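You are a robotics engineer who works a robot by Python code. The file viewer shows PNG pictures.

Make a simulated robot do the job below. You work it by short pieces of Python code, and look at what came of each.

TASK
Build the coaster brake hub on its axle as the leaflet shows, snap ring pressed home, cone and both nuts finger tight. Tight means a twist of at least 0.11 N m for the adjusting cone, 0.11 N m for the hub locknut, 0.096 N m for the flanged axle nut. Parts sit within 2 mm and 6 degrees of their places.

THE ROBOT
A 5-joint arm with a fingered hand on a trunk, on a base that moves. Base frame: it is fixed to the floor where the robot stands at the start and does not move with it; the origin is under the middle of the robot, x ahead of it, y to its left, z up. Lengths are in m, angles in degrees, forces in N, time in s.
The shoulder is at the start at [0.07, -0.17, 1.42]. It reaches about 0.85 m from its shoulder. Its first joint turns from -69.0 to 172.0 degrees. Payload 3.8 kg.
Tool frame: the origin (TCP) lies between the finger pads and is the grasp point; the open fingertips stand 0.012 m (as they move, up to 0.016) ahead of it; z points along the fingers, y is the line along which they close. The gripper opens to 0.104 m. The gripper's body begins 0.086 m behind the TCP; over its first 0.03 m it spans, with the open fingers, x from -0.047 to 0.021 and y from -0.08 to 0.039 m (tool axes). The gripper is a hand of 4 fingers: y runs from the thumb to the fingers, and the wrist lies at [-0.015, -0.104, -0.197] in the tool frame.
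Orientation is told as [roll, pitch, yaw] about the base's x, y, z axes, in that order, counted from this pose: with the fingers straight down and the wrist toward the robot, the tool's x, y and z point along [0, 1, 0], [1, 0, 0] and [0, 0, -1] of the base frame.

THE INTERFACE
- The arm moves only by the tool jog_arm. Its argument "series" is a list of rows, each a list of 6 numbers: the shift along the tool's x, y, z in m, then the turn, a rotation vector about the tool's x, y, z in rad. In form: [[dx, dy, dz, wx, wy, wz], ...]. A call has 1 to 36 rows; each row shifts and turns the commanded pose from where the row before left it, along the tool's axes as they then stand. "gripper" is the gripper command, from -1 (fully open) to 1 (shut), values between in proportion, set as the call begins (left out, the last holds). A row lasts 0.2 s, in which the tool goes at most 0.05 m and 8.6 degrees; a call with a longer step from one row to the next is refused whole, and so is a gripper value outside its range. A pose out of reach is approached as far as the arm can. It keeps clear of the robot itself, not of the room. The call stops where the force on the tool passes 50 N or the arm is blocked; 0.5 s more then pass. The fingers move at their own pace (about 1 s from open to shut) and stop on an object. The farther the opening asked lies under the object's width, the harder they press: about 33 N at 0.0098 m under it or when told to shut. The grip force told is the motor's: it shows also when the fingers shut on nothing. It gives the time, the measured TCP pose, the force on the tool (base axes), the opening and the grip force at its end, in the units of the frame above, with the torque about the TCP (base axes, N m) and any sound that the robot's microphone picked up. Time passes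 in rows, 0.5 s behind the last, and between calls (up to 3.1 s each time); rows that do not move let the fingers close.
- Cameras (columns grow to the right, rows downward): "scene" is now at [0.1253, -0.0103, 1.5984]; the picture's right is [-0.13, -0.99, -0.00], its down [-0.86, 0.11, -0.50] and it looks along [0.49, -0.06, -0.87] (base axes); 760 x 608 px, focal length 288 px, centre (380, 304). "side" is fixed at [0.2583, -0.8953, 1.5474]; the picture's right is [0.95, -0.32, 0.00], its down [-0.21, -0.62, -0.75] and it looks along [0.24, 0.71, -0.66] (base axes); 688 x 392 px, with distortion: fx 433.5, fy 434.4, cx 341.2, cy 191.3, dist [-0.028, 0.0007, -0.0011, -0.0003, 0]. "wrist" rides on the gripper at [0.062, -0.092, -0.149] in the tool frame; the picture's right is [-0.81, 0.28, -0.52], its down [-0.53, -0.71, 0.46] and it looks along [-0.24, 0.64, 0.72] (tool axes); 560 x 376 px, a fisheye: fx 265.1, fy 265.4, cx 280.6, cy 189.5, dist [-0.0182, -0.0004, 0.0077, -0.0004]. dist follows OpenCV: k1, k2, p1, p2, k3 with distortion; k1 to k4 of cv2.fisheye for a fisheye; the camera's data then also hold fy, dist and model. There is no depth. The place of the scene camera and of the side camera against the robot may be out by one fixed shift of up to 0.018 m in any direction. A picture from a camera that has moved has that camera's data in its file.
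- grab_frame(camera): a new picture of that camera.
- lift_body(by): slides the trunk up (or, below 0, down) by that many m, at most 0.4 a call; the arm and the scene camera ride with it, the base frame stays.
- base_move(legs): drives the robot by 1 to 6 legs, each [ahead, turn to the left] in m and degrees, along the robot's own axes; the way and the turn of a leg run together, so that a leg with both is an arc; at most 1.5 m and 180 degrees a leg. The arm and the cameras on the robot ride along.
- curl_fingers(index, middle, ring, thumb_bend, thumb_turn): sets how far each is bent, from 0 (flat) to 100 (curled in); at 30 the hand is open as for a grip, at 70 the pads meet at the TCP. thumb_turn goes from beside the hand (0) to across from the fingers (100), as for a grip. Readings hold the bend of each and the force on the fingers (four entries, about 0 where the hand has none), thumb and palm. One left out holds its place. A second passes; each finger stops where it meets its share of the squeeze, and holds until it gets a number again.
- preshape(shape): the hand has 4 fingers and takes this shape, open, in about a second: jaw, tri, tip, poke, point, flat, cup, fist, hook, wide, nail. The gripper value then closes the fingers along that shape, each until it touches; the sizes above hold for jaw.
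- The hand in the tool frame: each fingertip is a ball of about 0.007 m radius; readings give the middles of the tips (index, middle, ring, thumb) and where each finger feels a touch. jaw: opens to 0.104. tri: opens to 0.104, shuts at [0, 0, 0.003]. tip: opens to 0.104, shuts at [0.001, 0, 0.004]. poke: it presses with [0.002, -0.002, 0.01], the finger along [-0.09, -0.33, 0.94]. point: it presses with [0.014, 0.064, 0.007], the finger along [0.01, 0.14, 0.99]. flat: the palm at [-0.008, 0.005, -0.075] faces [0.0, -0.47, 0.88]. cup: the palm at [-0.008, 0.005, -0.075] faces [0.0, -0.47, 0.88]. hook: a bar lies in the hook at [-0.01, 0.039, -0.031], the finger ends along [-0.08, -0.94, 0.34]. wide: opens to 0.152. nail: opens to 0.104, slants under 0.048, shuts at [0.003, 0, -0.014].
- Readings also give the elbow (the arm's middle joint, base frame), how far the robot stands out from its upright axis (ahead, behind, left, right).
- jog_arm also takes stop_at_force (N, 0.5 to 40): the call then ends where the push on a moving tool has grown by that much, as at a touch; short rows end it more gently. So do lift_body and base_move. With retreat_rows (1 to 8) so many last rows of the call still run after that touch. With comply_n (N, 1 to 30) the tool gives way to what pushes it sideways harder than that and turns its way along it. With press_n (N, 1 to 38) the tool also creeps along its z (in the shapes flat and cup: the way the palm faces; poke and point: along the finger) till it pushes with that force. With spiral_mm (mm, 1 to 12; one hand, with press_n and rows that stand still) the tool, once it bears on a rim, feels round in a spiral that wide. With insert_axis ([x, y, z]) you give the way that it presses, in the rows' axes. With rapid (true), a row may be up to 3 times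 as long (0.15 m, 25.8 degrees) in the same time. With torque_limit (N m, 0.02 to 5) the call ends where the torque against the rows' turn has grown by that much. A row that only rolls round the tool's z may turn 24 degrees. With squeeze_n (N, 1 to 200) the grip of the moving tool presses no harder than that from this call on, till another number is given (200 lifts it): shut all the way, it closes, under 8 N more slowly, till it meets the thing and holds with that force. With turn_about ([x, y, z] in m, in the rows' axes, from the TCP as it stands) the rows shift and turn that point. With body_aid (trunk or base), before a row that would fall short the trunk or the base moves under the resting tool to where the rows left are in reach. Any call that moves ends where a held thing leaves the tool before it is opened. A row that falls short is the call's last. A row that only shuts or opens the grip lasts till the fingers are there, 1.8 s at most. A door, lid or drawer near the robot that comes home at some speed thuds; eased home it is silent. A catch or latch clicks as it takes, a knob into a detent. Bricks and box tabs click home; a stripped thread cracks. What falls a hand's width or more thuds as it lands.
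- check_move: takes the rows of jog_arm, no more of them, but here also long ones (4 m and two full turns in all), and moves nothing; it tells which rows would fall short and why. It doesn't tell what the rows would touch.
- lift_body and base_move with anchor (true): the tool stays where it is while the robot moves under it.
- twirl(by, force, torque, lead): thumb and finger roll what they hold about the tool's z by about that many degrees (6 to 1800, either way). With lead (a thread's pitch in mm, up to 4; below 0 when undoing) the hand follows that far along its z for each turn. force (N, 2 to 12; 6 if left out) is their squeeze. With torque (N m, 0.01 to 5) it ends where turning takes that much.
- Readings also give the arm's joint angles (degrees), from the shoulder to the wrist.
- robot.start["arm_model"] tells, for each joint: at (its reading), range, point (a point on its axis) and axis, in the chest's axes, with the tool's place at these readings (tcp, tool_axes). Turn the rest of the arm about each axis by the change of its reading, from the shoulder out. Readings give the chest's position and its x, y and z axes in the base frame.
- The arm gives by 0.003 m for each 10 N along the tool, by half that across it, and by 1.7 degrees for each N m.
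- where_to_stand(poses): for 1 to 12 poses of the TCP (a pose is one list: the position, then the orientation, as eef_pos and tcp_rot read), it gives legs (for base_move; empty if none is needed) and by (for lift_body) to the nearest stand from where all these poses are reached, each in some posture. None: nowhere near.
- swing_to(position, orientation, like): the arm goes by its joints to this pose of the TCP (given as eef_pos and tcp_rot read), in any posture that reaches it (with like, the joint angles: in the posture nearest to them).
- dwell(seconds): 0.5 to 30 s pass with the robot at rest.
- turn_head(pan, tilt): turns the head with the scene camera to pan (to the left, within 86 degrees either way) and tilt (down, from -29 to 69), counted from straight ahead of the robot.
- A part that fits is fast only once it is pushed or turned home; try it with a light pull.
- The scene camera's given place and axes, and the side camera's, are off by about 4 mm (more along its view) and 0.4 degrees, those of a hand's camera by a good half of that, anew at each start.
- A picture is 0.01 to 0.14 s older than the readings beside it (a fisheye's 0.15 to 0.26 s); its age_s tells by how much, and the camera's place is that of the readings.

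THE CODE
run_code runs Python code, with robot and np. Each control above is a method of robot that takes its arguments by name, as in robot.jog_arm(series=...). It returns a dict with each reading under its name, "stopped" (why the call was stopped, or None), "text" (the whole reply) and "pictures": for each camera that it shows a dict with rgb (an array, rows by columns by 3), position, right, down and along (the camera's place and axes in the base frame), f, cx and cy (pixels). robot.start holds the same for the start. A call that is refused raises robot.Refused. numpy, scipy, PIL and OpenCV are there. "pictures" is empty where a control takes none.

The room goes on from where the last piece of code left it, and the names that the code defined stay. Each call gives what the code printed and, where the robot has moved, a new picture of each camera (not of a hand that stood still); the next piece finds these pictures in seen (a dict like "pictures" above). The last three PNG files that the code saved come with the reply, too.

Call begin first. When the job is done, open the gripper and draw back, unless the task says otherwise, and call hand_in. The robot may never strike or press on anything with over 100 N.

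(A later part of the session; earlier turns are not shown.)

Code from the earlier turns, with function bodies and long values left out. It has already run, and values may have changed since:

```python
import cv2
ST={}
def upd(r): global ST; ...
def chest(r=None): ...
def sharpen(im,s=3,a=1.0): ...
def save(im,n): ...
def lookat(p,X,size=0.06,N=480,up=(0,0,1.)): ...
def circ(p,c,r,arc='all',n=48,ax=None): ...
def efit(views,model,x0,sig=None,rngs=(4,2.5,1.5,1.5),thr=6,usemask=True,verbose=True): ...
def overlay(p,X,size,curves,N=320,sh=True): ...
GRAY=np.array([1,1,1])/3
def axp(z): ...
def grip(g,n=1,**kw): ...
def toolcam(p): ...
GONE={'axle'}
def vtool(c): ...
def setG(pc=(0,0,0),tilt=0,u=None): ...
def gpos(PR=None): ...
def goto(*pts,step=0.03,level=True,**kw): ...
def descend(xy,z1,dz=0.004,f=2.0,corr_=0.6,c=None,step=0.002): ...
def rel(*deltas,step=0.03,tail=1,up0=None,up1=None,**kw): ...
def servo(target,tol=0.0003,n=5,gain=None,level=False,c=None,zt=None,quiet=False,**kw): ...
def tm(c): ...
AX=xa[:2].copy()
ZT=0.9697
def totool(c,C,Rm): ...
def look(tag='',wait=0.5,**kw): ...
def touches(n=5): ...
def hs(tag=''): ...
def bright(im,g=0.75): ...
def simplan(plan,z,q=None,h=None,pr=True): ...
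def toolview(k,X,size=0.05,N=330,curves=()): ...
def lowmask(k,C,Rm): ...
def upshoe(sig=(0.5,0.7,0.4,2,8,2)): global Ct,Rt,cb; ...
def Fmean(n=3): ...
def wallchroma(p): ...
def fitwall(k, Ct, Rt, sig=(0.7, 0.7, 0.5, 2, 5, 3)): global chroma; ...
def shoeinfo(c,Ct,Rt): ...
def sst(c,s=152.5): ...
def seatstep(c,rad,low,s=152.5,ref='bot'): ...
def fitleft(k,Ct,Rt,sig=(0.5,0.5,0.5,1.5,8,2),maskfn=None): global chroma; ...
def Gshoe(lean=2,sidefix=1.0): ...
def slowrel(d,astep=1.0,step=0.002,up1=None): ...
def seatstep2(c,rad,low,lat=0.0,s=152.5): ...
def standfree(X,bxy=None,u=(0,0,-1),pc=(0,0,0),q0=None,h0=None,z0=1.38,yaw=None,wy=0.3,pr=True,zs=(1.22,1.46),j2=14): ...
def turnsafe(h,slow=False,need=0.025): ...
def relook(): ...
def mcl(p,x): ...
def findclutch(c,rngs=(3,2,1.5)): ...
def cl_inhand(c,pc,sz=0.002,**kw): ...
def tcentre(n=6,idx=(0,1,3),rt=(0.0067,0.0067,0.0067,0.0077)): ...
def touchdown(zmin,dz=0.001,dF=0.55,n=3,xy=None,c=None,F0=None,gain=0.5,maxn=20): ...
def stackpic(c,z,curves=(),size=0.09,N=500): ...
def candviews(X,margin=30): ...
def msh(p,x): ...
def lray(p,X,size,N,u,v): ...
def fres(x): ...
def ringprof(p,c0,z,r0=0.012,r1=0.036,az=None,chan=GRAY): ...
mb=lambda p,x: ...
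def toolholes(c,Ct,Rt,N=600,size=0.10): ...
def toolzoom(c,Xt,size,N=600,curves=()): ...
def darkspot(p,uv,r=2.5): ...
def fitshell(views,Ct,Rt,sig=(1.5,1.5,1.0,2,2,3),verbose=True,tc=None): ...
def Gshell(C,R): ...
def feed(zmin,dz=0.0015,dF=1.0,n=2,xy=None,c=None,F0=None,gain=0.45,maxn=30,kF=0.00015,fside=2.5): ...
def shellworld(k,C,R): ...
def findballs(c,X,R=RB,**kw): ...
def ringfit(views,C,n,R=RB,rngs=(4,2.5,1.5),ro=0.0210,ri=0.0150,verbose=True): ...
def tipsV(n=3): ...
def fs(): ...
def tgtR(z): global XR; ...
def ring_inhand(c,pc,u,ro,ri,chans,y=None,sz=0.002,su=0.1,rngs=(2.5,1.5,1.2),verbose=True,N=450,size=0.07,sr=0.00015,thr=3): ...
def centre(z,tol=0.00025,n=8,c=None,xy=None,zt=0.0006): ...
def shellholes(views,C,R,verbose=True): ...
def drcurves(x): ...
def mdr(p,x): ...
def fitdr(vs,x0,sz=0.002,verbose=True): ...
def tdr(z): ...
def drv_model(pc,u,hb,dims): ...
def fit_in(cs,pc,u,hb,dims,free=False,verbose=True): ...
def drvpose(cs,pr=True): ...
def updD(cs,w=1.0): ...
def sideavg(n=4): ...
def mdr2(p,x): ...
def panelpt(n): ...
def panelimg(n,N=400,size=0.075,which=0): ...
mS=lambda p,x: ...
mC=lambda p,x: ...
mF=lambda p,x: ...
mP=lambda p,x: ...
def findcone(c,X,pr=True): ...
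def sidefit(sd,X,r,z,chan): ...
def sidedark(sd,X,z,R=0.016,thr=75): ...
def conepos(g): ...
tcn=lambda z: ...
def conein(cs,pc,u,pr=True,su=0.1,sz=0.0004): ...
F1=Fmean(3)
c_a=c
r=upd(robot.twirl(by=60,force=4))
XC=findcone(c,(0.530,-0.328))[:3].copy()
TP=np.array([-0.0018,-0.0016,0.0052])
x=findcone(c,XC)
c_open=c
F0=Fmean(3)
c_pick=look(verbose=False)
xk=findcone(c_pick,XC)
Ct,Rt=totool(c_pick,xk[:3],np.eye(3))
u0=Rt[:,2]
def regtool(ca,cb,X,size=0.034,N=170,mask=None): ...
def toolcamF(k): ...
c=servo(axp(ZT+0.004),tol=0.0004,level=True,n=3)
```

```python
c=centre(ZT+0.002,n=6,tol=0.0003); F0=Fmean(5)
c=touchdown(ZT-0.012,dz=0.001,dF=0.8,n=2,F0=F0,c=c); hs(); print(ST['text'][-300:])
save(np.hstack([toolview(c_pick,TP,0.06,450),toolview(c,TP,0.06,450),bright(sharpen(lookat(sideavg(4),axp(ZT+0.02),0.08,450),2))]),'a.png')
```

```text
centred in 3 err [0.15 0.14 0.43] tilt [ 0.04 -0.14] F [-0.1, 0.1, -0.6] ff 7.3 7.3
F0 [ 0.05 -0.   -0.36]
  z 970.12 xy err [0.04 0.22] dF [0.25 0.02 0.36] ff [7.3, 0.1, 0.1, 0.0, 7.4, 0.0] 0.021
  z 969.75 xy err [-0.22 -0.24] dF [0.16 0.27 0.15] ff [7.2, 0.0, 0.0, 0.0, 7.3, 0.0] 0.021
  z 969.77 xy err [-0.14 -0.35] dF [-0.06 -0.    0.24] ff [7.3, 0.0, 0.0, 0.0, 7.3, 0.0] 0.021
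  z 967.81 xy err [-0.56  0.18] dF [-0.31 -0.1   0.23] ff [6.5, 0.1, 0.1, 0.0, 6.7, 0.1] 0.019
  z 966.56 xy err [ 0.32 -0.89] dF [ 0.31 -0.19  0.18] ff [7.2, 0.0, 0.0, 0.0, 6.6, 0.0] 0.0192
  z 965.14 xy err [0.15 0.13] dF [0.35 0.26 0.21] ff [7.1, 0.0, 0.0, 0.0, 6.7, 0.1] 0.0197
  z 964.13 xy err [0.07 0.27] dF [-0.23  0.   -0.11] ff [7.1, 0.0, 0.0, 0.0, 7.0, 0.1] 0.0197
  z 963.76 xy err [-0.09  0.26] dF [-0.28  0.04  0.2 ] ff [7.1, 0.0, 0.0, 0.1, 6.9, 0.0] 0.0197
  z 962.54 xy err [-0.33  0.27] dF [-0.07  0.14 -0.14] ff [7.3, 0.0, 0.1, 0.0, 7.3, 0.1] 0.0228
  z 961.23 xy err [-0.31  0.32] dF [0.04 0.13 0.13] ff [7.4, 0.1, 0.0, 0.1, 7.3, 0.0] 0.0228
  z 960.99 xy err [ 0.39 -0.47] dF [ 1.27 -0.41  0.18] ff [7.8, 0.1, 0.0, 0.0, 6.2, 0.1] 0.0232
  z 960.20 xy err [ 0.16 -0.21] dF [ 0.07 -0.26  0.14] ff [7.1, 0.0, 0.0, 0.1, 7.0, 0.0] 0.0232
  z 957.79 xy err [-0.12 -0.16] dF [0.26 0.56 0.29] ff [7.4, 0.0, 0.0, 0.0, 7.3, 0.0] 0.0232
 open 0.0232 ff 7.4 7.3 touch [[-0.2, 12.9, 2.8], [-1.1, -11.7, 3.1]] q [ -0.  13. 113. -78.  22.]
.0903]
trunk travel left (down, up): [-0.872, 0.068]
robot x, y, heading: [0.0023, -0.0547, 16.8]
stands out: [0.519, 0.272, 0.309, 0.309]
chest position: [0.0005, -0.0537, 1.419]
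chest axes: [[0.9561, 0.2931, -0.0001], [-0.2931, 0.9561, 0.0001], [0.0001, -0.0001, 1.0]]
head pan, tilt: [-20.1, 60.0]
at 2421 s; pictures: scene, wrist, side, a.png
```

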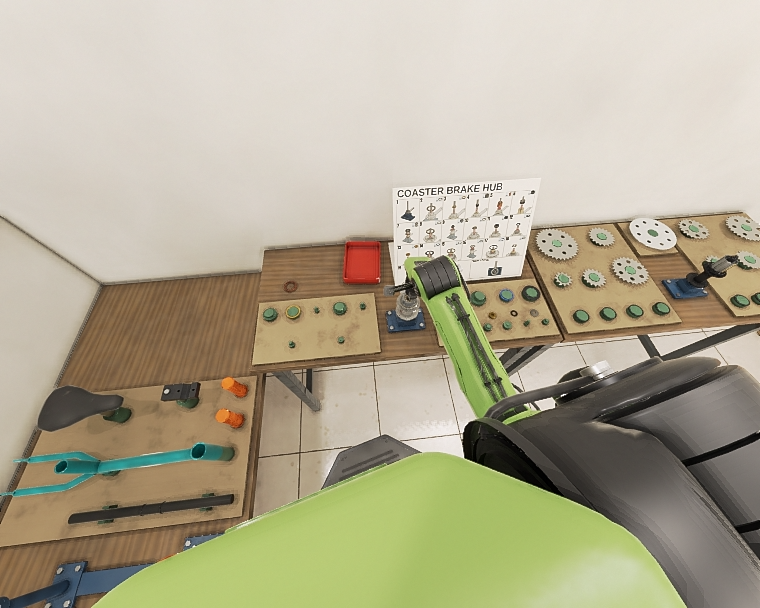

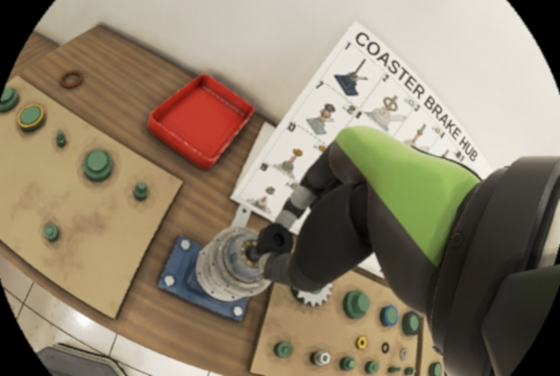

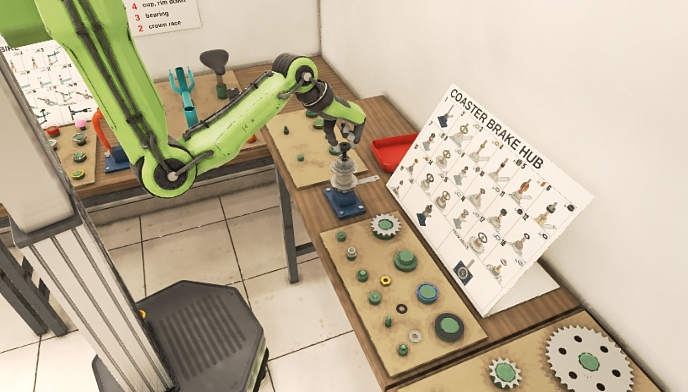

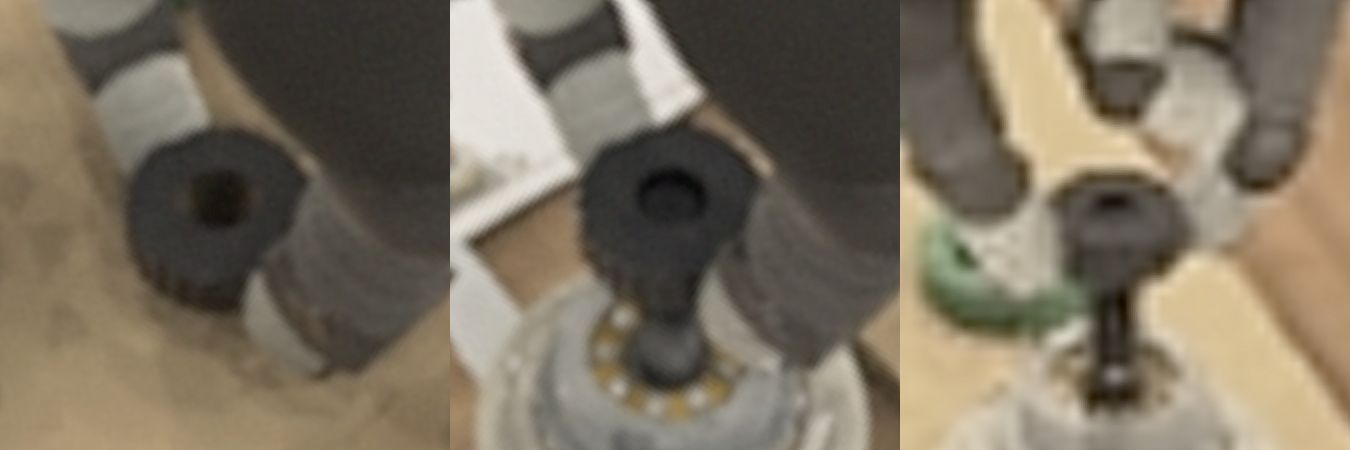

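```python
c=feed(0.929,dz=0.002,dF=1.2,F0=F0,c=c); hs()
save(np.hstack([toolview(c,TP,0.06,550),bright(sharpen(lookat(sideavg(4),axp(0.96),0.08,550),2))]),'a.png')
```

```text
z 956.58 off axis [0.09 0.08] dF [-0.1   0.23  0.17] ff 7.2 7.3 0.0232
  z 955.22 off axis [0.26 0.62] dF [-0.19 -0.15 -0.04] ff 7.2 7.2 0.0232
  z 952.11 off axis [-0.13 -0.28] dF [0.6  0.38 0.3 ] ff 7.4 7.1 0.0233
  z 950.84 off axis [-0.02 -0.46] dF [0.3  0.37 0.16] ff 7.4 7.2 0.0233
  z 948.10 off axis [-0.32  0.12] dF [0.98 0.76 0.48] ff 8.0 6.7 0.0233
  z 946.48 off axis [-0.15 -0.04] dF [-0.12  0.62  0.31] ff 7.5 7.2 0.0233
  z 945.25 off axis [-0.   -0.09] dF [-0.04  0.98 -0.16] ff 6.6 6.7 0.0203
  z 942.87 off axis [-0.5  -0.31] dF [0.1  0.11 0.24] ff 6.7 6.8 0.0201
  z 939.75 off axis [-0.19 -0.05] dF [-0.07 -0.03  0.04] ff 6.8 6.8 0.0201
  z 937.49 off axis [0.12 0.27] dF [-0.7  -1.29  0.2 ] ff 6.8 7.2 0.0216
  z 935.95 off axis [ 0.22 -0.09] dF [-0.48  0.12 -0.18] ff 7.0 7.4 0.0221
  z 934.49 off axis [ 0.08 -0.16] dF [-0.5   0.71  0.21] ff 6.9 7.5 0.0221
  z 933.91 off axis [0.24 0.42] dF [-0.09 -0.92  2.79] ff 7.2 7.0 0.021
 open 0.021 ff 7.2 7.0 touch [[0.6, 12.5, 4.0], [-0.4, -11.6, 3.2]] q [ -2.  12. 110. -73.  21.]
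at 2444 s; pictures: scene, wrist, side, a.png
```

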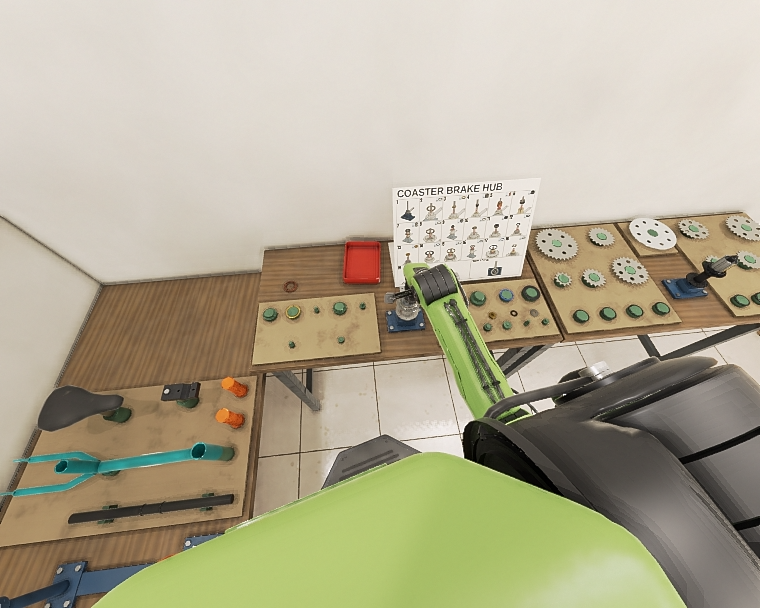

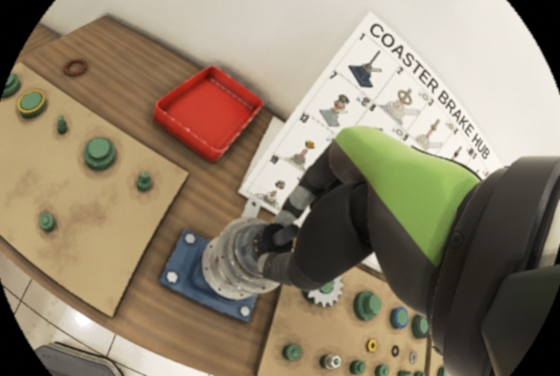

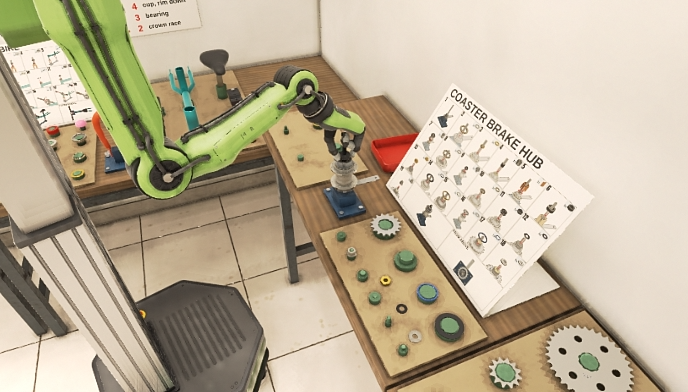

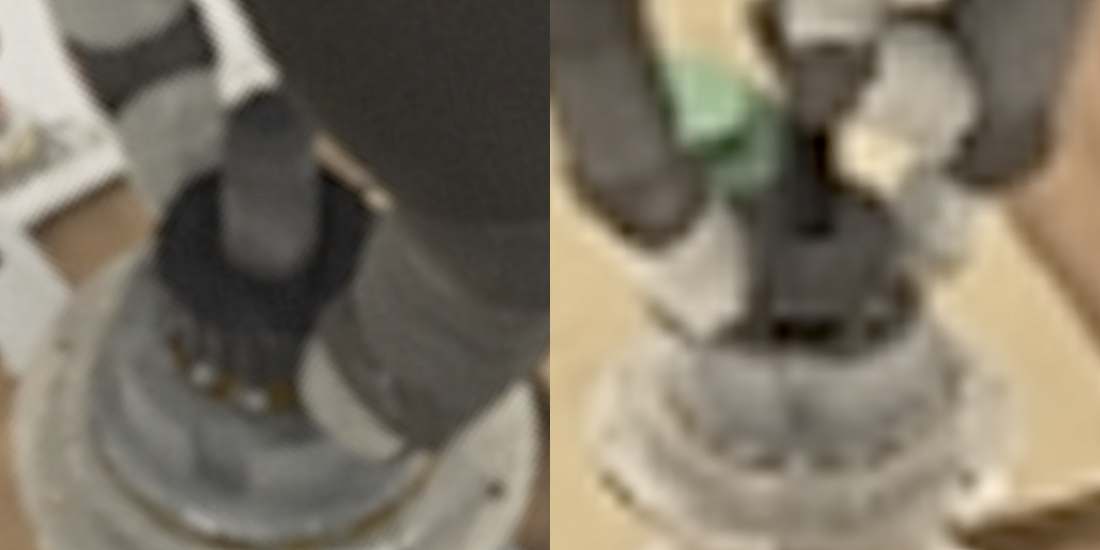

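```python
rel((-0.0002,-0.0003,0.0008),step=0.001); print(Fmean(2)-F0)
grip(0.3,5); hs(); c1=look(verbose=False)
setG(TP,0); rel((0,0,0.045),step=0.008,stop_at_force=3,soft=True)
VD=[]
for d in [(0.49,-0.19,0.985),(0.51,-0.215,0.94),(0.545,-0.215,0.90)]:
    goto(d,step=0.015); VD.append(look())
def mCh(p,x): return [(circ(p,np.r_[x[0],x[1],x[2]],x[3],(100,150),96),GRAY),(circ(p,np.r_[x[0],x[1],x[2]],x[3],(210,260),96),GRAY),(circ(p,np.r_[x[0],x[1],x[4]],x[3],(-80,80),64),GRAY)]
xh=efit([tm(k) for k in VD],mCh,[AX[0],AX[1],0.9475,0.0126,0.939],sig=[.0002,.0002,.003,.0003,.003],rngs=(3,2,1.5),thr=3)
save(np.hstack([bright(overlay(k,axp(0.94),0.06,[cv[0] for cv,ch in mCh(k,xh)],500)) for k in VD]),'a.png')
```

```text
[-0.076 -0.725  2.796]
 open 0.0361 ff 0.1 0.0 touch [None, None] q [ -2.  12. 109. -72.  21.]
 loc n=107+0 med=0.40 w=[ 1.4 -0.5 -0.5 -0.7  2.5 -0.6] sdTCP=[0.14 0.15 0.19]
 loc n=135+44 med=0.42 w=[ 0.6  0.4  0.2  1.4  1.6 -0.8] sdTCP=[0.08 0.09 0.14]
 loc n=112+54 med=0.32 w=[-0.2  0.4 -0.4  1.4  1.   1.4] sdTCP=[0.06 0.07 0.12]
  fit [ 522.62 -147.37  948.09   12.73  935.17] sd [0.16 0.04 0.33 0.07 0.36] n 160/162 med 0.21px
at 2456 s; pictures: scene, wrist, side, a.png
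```

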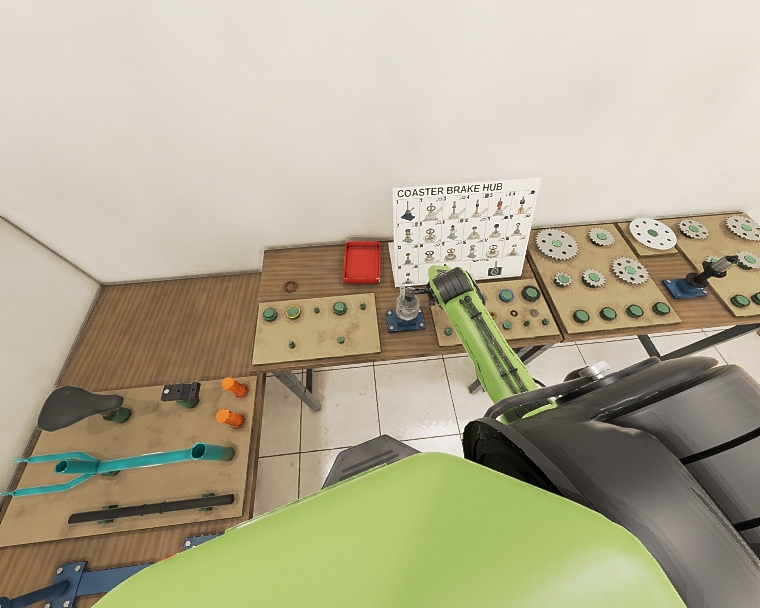

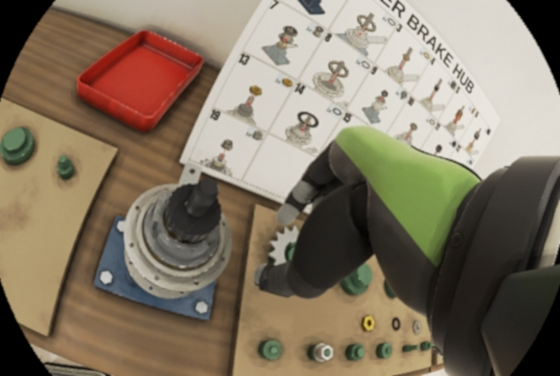

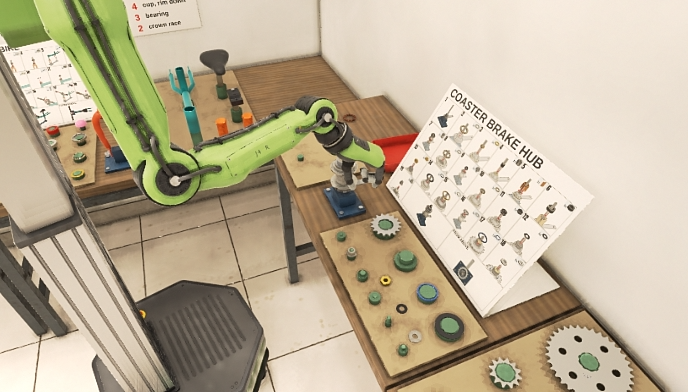

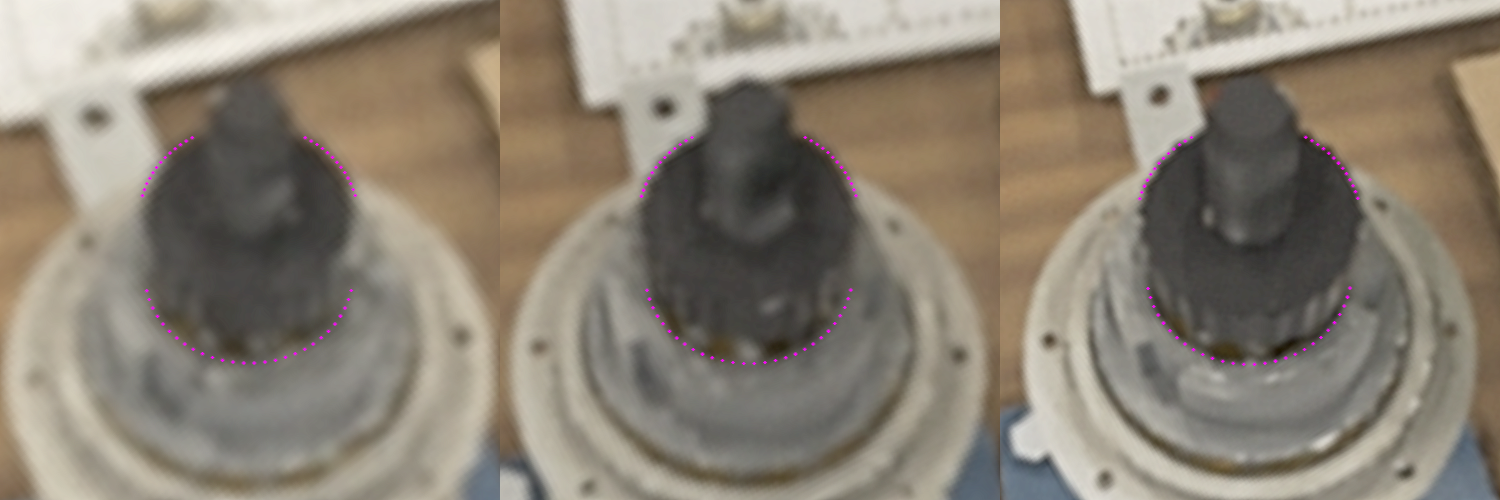

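```python
TP=np.array([-0.0018,-0.0012,0.0052]); setG(TP,0)
goto((0.53,-0.21,0.985),step=0.02); goto(axp(0.985),step=0.015); c=servo(axp(0.975),tol=0.0005,level=True,n=2)
c=descend(AX,0.947,dz=0.01,f=2,c=c); c=centre(0.9442,n=6,tol=0.0003,zt=0.0004,c=c); c_a=c; F0=Fmean(3)
def conez(c):
    x=efit([tm(c)],lambda p,x:[(circ(p,axp(x[0]),0.0127,(-160,-100),128),GRAY),(circ(p,axp(x[0]),0.0127,(110,160),128),GRAY)],[0.947],sig=[.003],rngs=(3,2,1.5),thr=3,verbose=False); return x[0]
print('cone z',conez(c))
r=upd(robot.twirl(by=360,force=6,torque=0.14,lead=1.0)); print(r['text'][-420:]); print(r['stopped'],r['ft_torque'])
c=look(verbose=False); print(gpos(vtool(c))[0]*1000,'cone z',conez(c))
save(np.hstack([bright(sharpen(lookat(k,axp(0.94),0.06,550),2)) for k in (c_a,c)]),'a.png')
```

```text
servo 0: err mm [  0.16  -2.   -10.61] tilt deg [ 0.08 -0.06] n 53 F [0.0, 0.3, 0.2] 
  servo 1: err mm [ 1.16 -0.75 -0.35] tilt deg [ 0.07 -0.14] n 55 F [0.0, 0.3, 0.2] 
  servo 2: err mm [ 0.09 -0.33 -0.44] tilt deg [ 0.05 -0.06] n 51 F [-0.4, 0.5, -1.2] 
  z 965.4 xy err [-0.18 -0.17] F [0.6, -0.2, 0.3] ff [0.0, 0.0, 0.1, 0.1, 0.0, 0.0] open 0.0361
  z 955.4 xy err [-0.74 -0.49] F [0.3, -0.1, -0.2] ff [0.1, 0.0, 0.1, 0.0, 0.1, 0.1] open 0.0361
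  z 946.6 xy err [-0.97  0.3 ] F [0.4, 0.1, -0.3] ff [0.0, 0.0, 0.1, 0.0, 0.0, 0.0] open 0.0361
  centred in 6 err [-0.23  0.24 -0.78] tilt [-0.25 -0.39] F [-0.2, 0.3, 0.0] ff 0.1 0.1
cone z 0.9476411028310191
0026]]
joint angles: [-1.6, 12.4, 0.0, 109.8, 0.0, -72.9, 21.0]
elbow: [0.1589, -0.26, 1.0861]
trunk travel left (down, up): [-0.872, 0.068]
robot x, y, heading: [0.0023, -0.0547, 16.8]
stands out: [0.522, 0.272, 0.309, 0.309]
chest position: [-0.0006, -0.0538, 1.4196]
chest axes: [[0.9561, 0.2931, 0.0], [-0.2931, 0.9561, 0.0002], [0.0001, -0.0002, 1.0]]
head pan, tilt: [-20.1, 60.0]
fingers rolled: 362.0
strokes: 10
None [-0.05, -0.03, -0.03]
[ 522.7203 -147.5074  943.7256] cone z 0.9460761164929239
at 2499 s; pictures: scene, wrist, side, a.png
```

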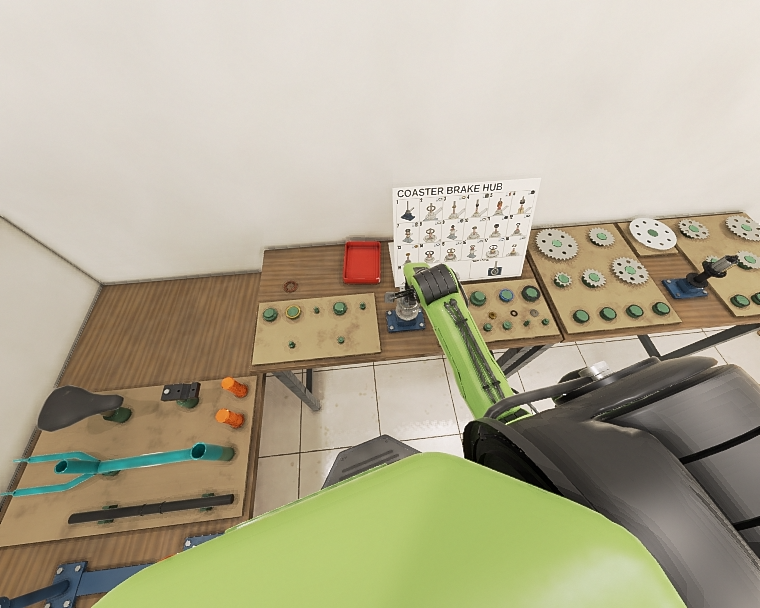

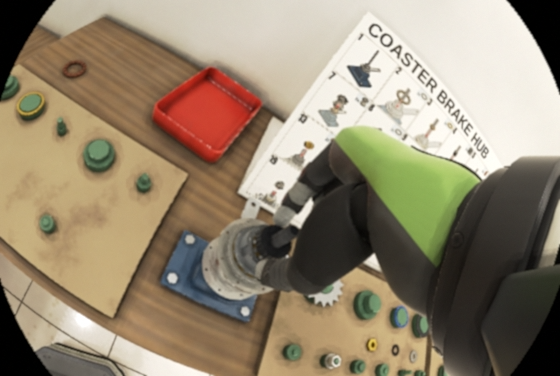

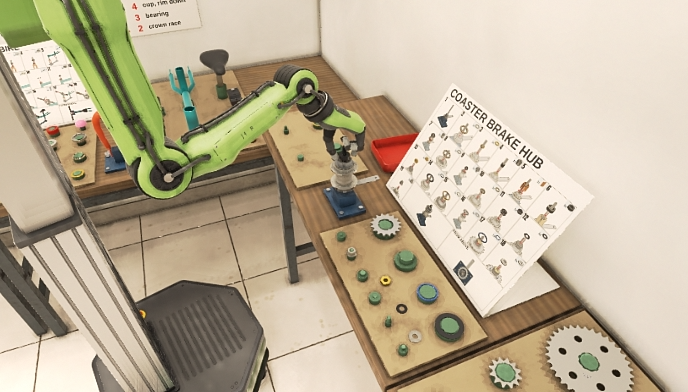

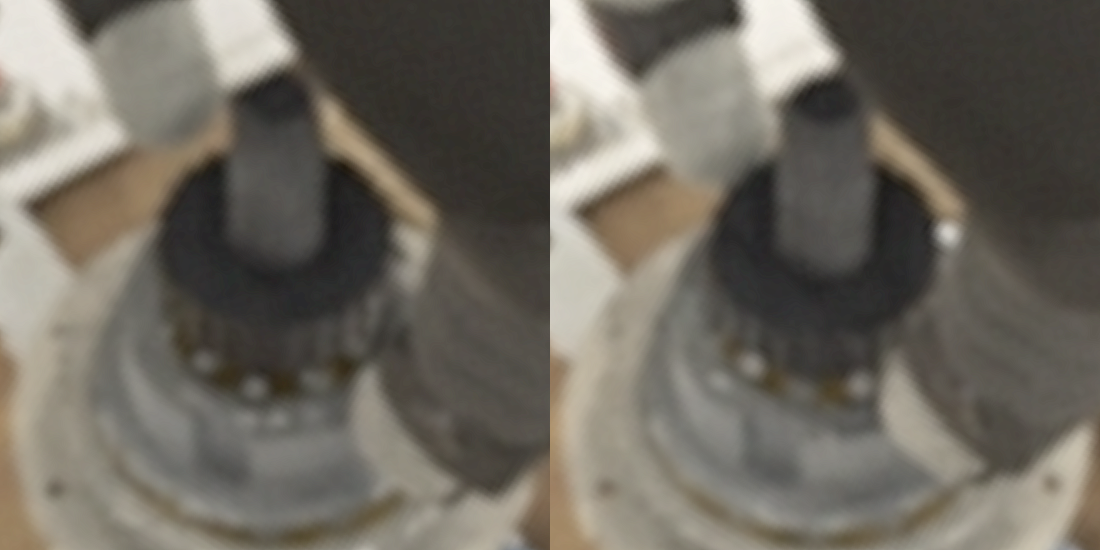

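```python
c=centre(0.9428,n=5,tol=0.0004,zt=0.0004,c=c); c_a=c
def tw(**kw):
    r=upd(robot.twirl(**kw)); L=r['text'].split('\n'); i=[k for k,l in enumerate(L) if l.startswith('head pan')][0]; print(kw,'->',L[i+1:],r['stopped'],'open',r['opening']); return r
r=tw(by=360,force=7,torque=0.14,lead=0.8)
c=look(verbose=False); print(gpos(vtool(c))[0]*1000,'cone z',conez(c))
save(np.hstack([bright(sharpen(lookat(k,axp(0.94),0.06,550),2)) for k in (c_a,c)]),'a.png')
```

```text
centred in 2 err [-0.25  0.28  0.04] tilt [-0.21 -0.36] F [-0.1, -0.6, -0.4] ff 0.1 0.1
{'by': 360, 'force': 7, 'torque': 0.14, 'lead': 0.8} -> ['fingers rolled: 359.0', 'strokes: 9'] None open 0.0286
[ 522.3399 -147.8839  942.5672] cone z 0.9446186667792481
at 2522 s; pictures: scene, wrist, side, a.png
```

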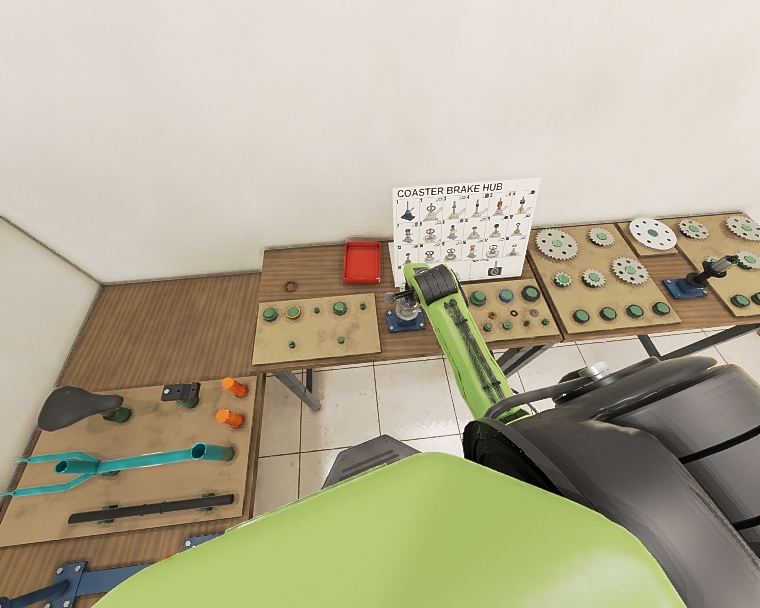

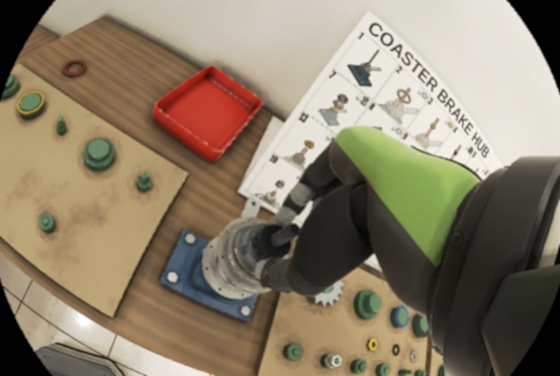

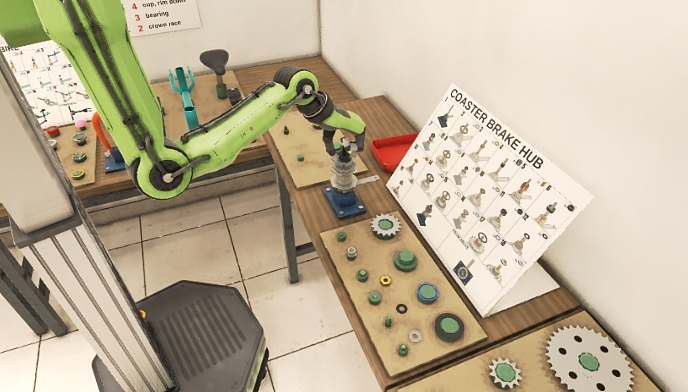

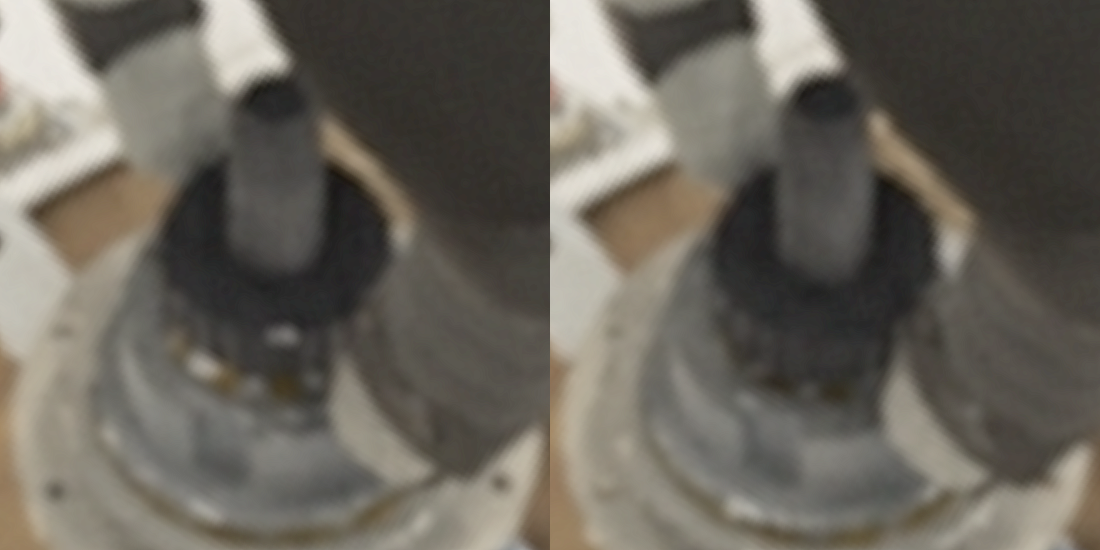

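```python
c=centre(0.9417,n=5,tol=0.0004,zt=0.0003,c=c); c_a=c; print(Fmean(2)-F0)
r=tw(by=300,force=8,torque=0.14,lead=0.3); print(r['text'][:330])
c=look(verbose=False); print(gpos(vtool(c))[0]*1000,'cone z',conez(c))
save(np.hstack([bright(sharpen(lookat(k,axp(0.94),0.06,550),2)) for k in (c_a,c)]),'a.png')
```

```text
centred in 1 err [-0.14 -0.36  0.07] tilt [-0.17 -0.42] F [0.7, -0.1, 0.3] ff 0.0 0.0
[-0.0517 -0.1783 -0.0017]
{'by': 300, 'force': 8, 'torque': 0.14, 'lead': 0.3} -> ['fingers rolled: 302.0', 'strokes: 9'] None open 0.0247
time: 2545.0
eef_pos: [0.5246, -0.1486, 0.9465]
tcp_rot: [0.0, 0.1, 0.3]
ft_force: [0.0, 1.0, 0.3]
mean force: [0.99, 0.09, 0.4]
ft_torque: [-0.01, 0.0, 0.0]
opening: 0.0247
grip_force: 0.0
shape: tip
bend: [60.0, 96.0, 98.0, 63.0, 100.0]
finger forces: [0.0, 0.0, 0.0, 0.0, 0.0, 0.0]
fingertips: [[0.0081, 0.0202, 0.0045], [-0.00
[ 523.0618 -147.7383  941.4681] cone z 0.9435298555510652
at 2546 s; pictures: scene, wrist, side, a.png
```

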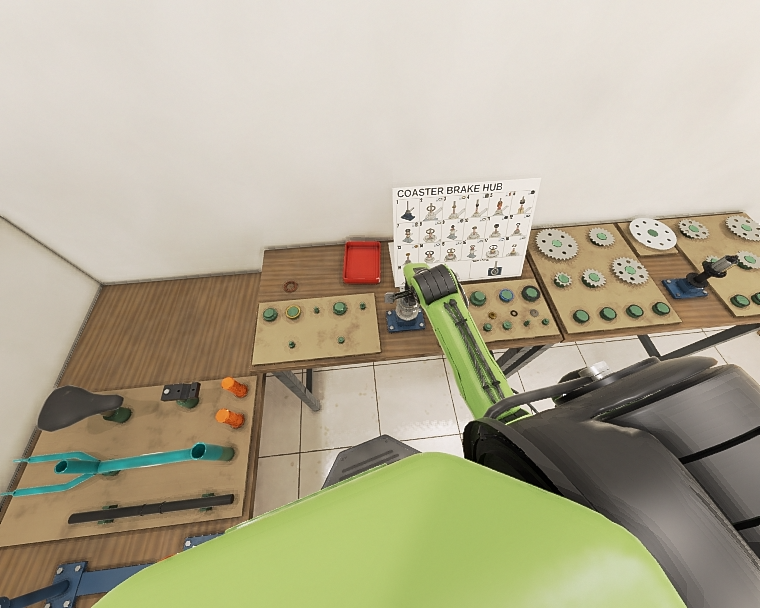

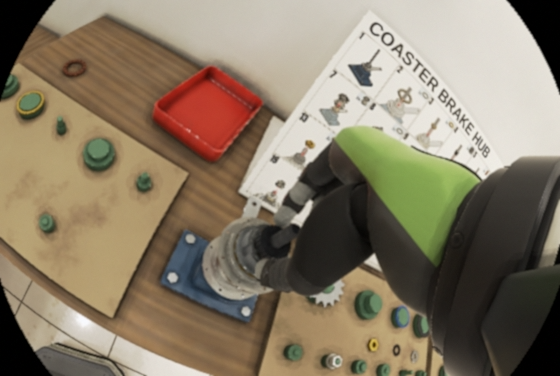

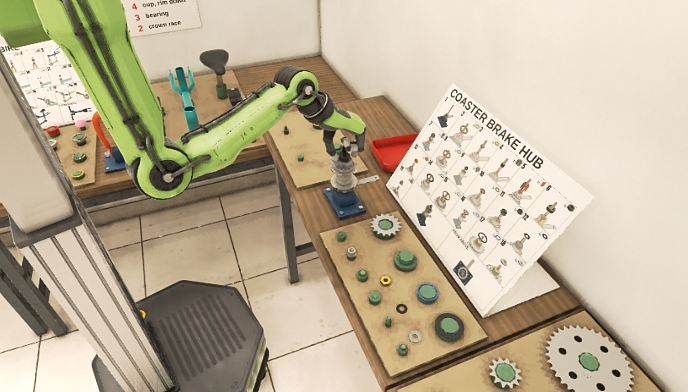

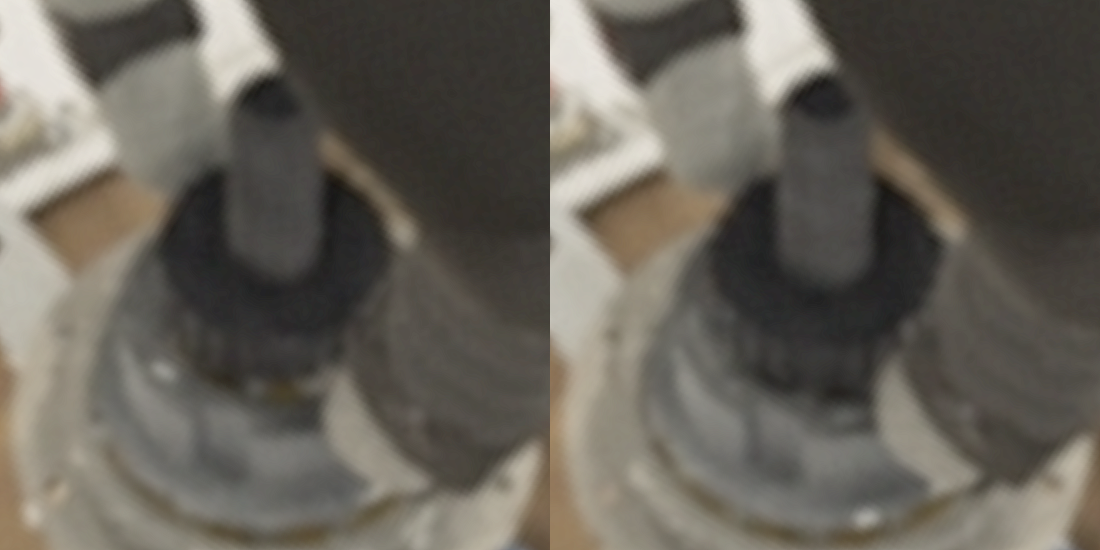

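```python
c=centre(0.9411,n=4,tol=0.0004,zt=0.0003,c=c); c_a=c; print(Fmean(3)-F0); hs()
r=tw(by=150,force=9,torque=0.14,lead=0.1); print(r['text'][:130])
c=look(verbose=False); print(gpos(vtool(c))[0]*1000,'cone z',conez(c))
save(np.hstack([bright(sharpen(lookat(k,axp(0.94),0.06,550),2)) for k in (c_a,c)]),'a.png')
```

```text
centred in 4 err [-0.89 -0.16  0.07] tilt [-0.24 -0.17] F [0.3, -0.4, 0.8] ff 0.0 0.1
[-0.17    0.2767  0.33  ]
 open 0.0306 ff 0.0 0.0 touch [None, None] q [ -2.  12. 109. -72.  20.]
{'by': 150, 'force': 9, 'torque': 0.14, 'lead': 0.1} -> ['fingers rolled: 58.0', 'strokes: 2', 'stopped: the wrist has no room to roll'] the wrist has no room to roll open 0.023
time: 2564.1
eef_pos: [0.5262, -0.1458, 0.943]
tcp_rot: [0.1, -0.3, 0.8]
ft_force: [0.2, 1.6, 3.4]
mean force: [-0.44, 1.23, 4.48]
[ 523.9074 -146.7168  938.5309] cone z 0.9429772227868716
at 2565 s; pictures: scene, wrist, side, a.png
```

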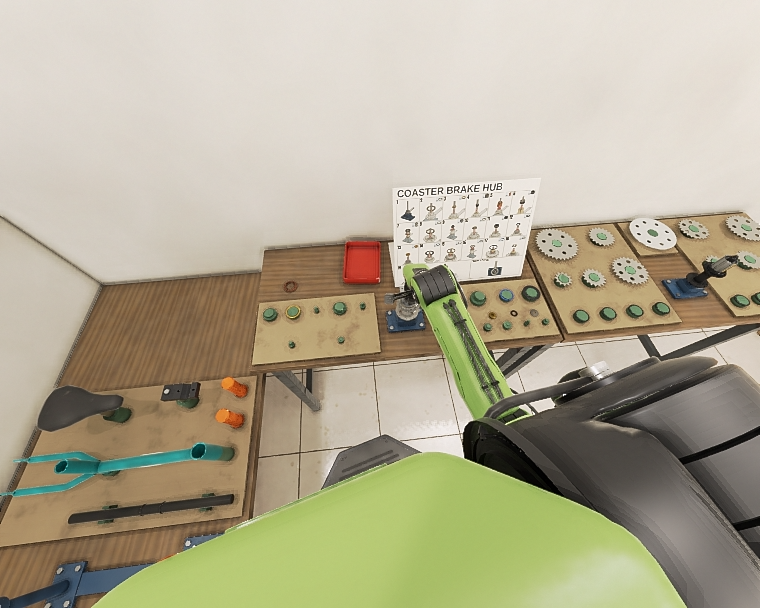

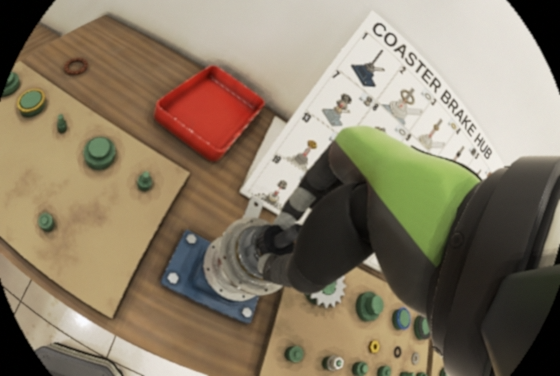

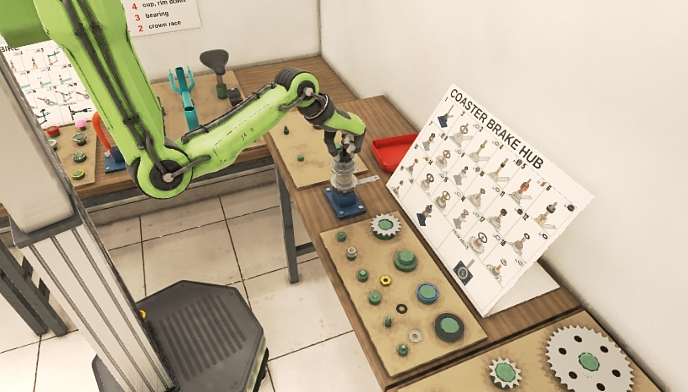

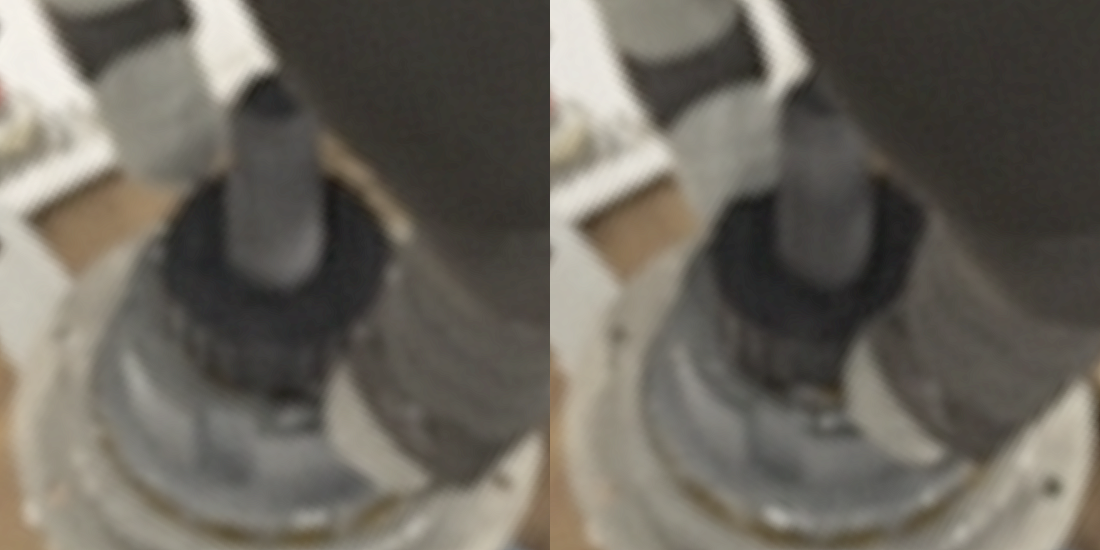

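```python
print(r['text'])
def Tmean(n=8):
    T=[];F=[]
    for i in range(n):
        r=upd(robot.dwell(seconds=0.5)); T.append(r['ft_torque']); F.append(r['mean force'])
    return np.mean(T,0),np.mean(F,0),np.std(T,0)
print(Tmean(8),ST['finger forces'])
rel((0,0,0.002),step=0.001); grip(0.3,4); hs()
c=centre(0.9412,n=5,tol=0.0004,zt=0.0003); T0,F0,sd_=Tmean(16); print(T0,F0,sd_,conez(c))
```

```text
time: 2564.1
eef_pos: [0.5262, -0.1458, 0.943]
tcp_rot: [0.1, -0.3, 0.8]
ft_force: [0.2, 1.6, 3.4]
mean force: [-0.44, 1.23, 4.48]
ft_torque: [0.0, -0.03, 0.06]
opening: 0.023
grip_force: 9.4
shape: tip
bend: [64.0, 100.0, 100.0, 61.0, 100.0]
finger forces: [8.9, 0.0, 0.1, 0.0, 8.8, 0.0]
fingertips: [[-0.0005, 0.0151, 0.0031], [-0.0072, -0.002, -0.0577], [-0.0251, -0.0043, -0.0652], [-0.0001, -0.0187, 0.0023]]
touch: [[-0.0018, 0.0137, 0.0089], -, -, [0.0006, -0.0146, 0.0041]]
joint angles: [-1.6, 12.2, 0.0, 108.5, 0.0, -71.4, 20.5]
elbow: [0.1567, -0.2583, 1.0856]
trunk travel left (down, up): [-0.872, 0.068]
robot x, y, heading: [0.0023, -0.0547, 16.8]
stands out: [0.52, 0.272, 0.309, 0.309]
chest position: [-0.0013, -0.0534, 1.4196]
chest axes: [[0.9561, 0.2931, 0.0004], [-0.2931, 0.9561, -0.0003], [-0.0005, 0.0002, 1.0]]
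head pan, tilt: [-20.1, 60.0]
fingers rolled: 58.0
strokes: 2
stopped: the wrist has no room to roll
(array([-0.0188, -0.0013,  0.0075]), array([-0.83  , -0.3088,  0.6963]), array([0.0176, 0.0176, 0.0156])) [3.1, 0.0, 0.0, 0.0, 4.3, 0.0]
 open 0.0377 ff 0.0 0.0 touch [None, None] q [ -1.  12. 109. -72.  20.]
  centred in 5 err [0.4  0.12 0.23] tilt [-0.16 -0.22] F [-0.1, -0.6, 0.9] ff 0.0 0.0
[-0.0031 -0.     -0.0044] [0.0094 0.0225 0.1094] [0.0165 0.0173 0.019 ] 0.9441403825633671
at 2585 s; pictures: scene, wrist, side
```

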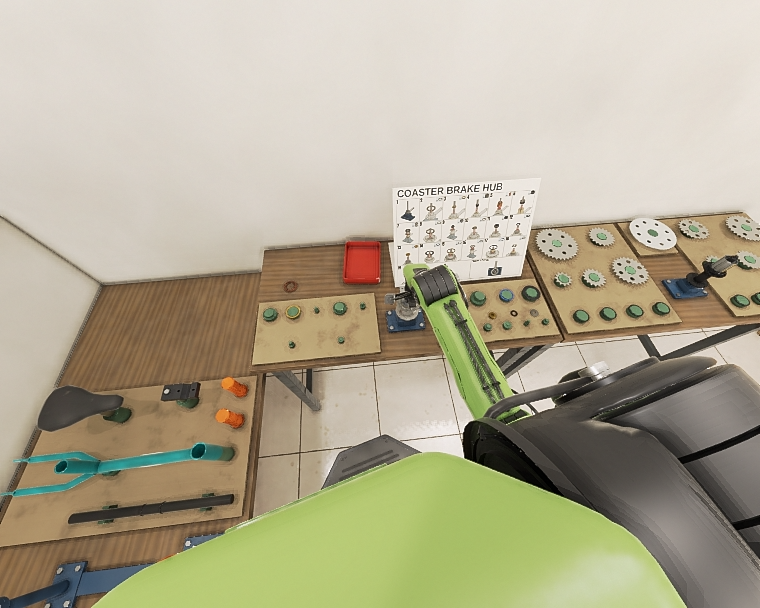

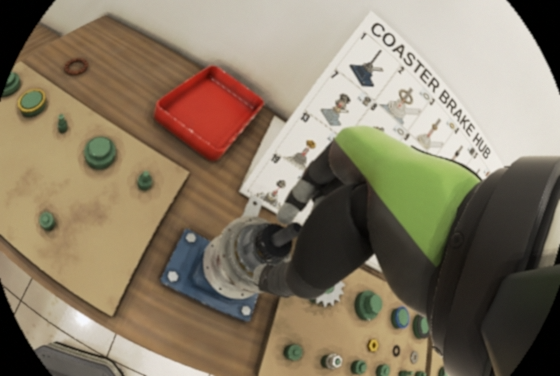

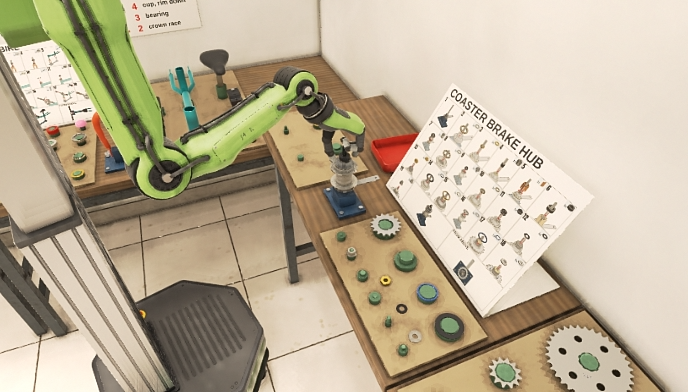

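```python
r=tw(by=90,force=12,torque=0.125); print(r['text'][:420])
c=look(verbose=False); print(gpos(vtool(c))[0]*1000,'cone z',conez(c))
save(bright(sharpen(lookat(c,axp(0.94),0.06,550),2)),'a.png')
```

```text
{'by': 90, 'force': 12, 'torque': 0.125} -> ['fingers rolled: 54.0', 'strokes: 2', 'stopped: it turns too hard, or the strokes slip, at about 0.03 N m'] it turns too hard, or the strokes slip, at about 0.03 N m open 0.0396
time: 2624.5
eef_pos: [0.5229, -0.143, 0.9459]
tcp_rot: [-1.2, -0.6, 3.6]
ft_force: [-0.8, 0.0, 1.5]
ft_torque: [-0.03, 0.02, -0.01]
opening: 0.0396
grip_force: 0.0
shape: tip
bend: [53.0, 93.0, 95.0, 54.0, 100.0]
finger forces: [0.1, 1.5, 0.1, 0.1, 0.1, 0.1]
fingertips: [[0.0006, 0.0285, 0.0042], [-0.0092, -0.0041, -0.0489], [-0.0258, -0.0078, -0.0555], [0.0002, -0.029, 0.0031]]
touch: [-, [-0.0082, 0.0016, -0.0233]
[ 521.6692 -142.889   941.0998] cone z 0.9502512558701124
at 2625 s; pictures: scene, wrist, side, a.png
```

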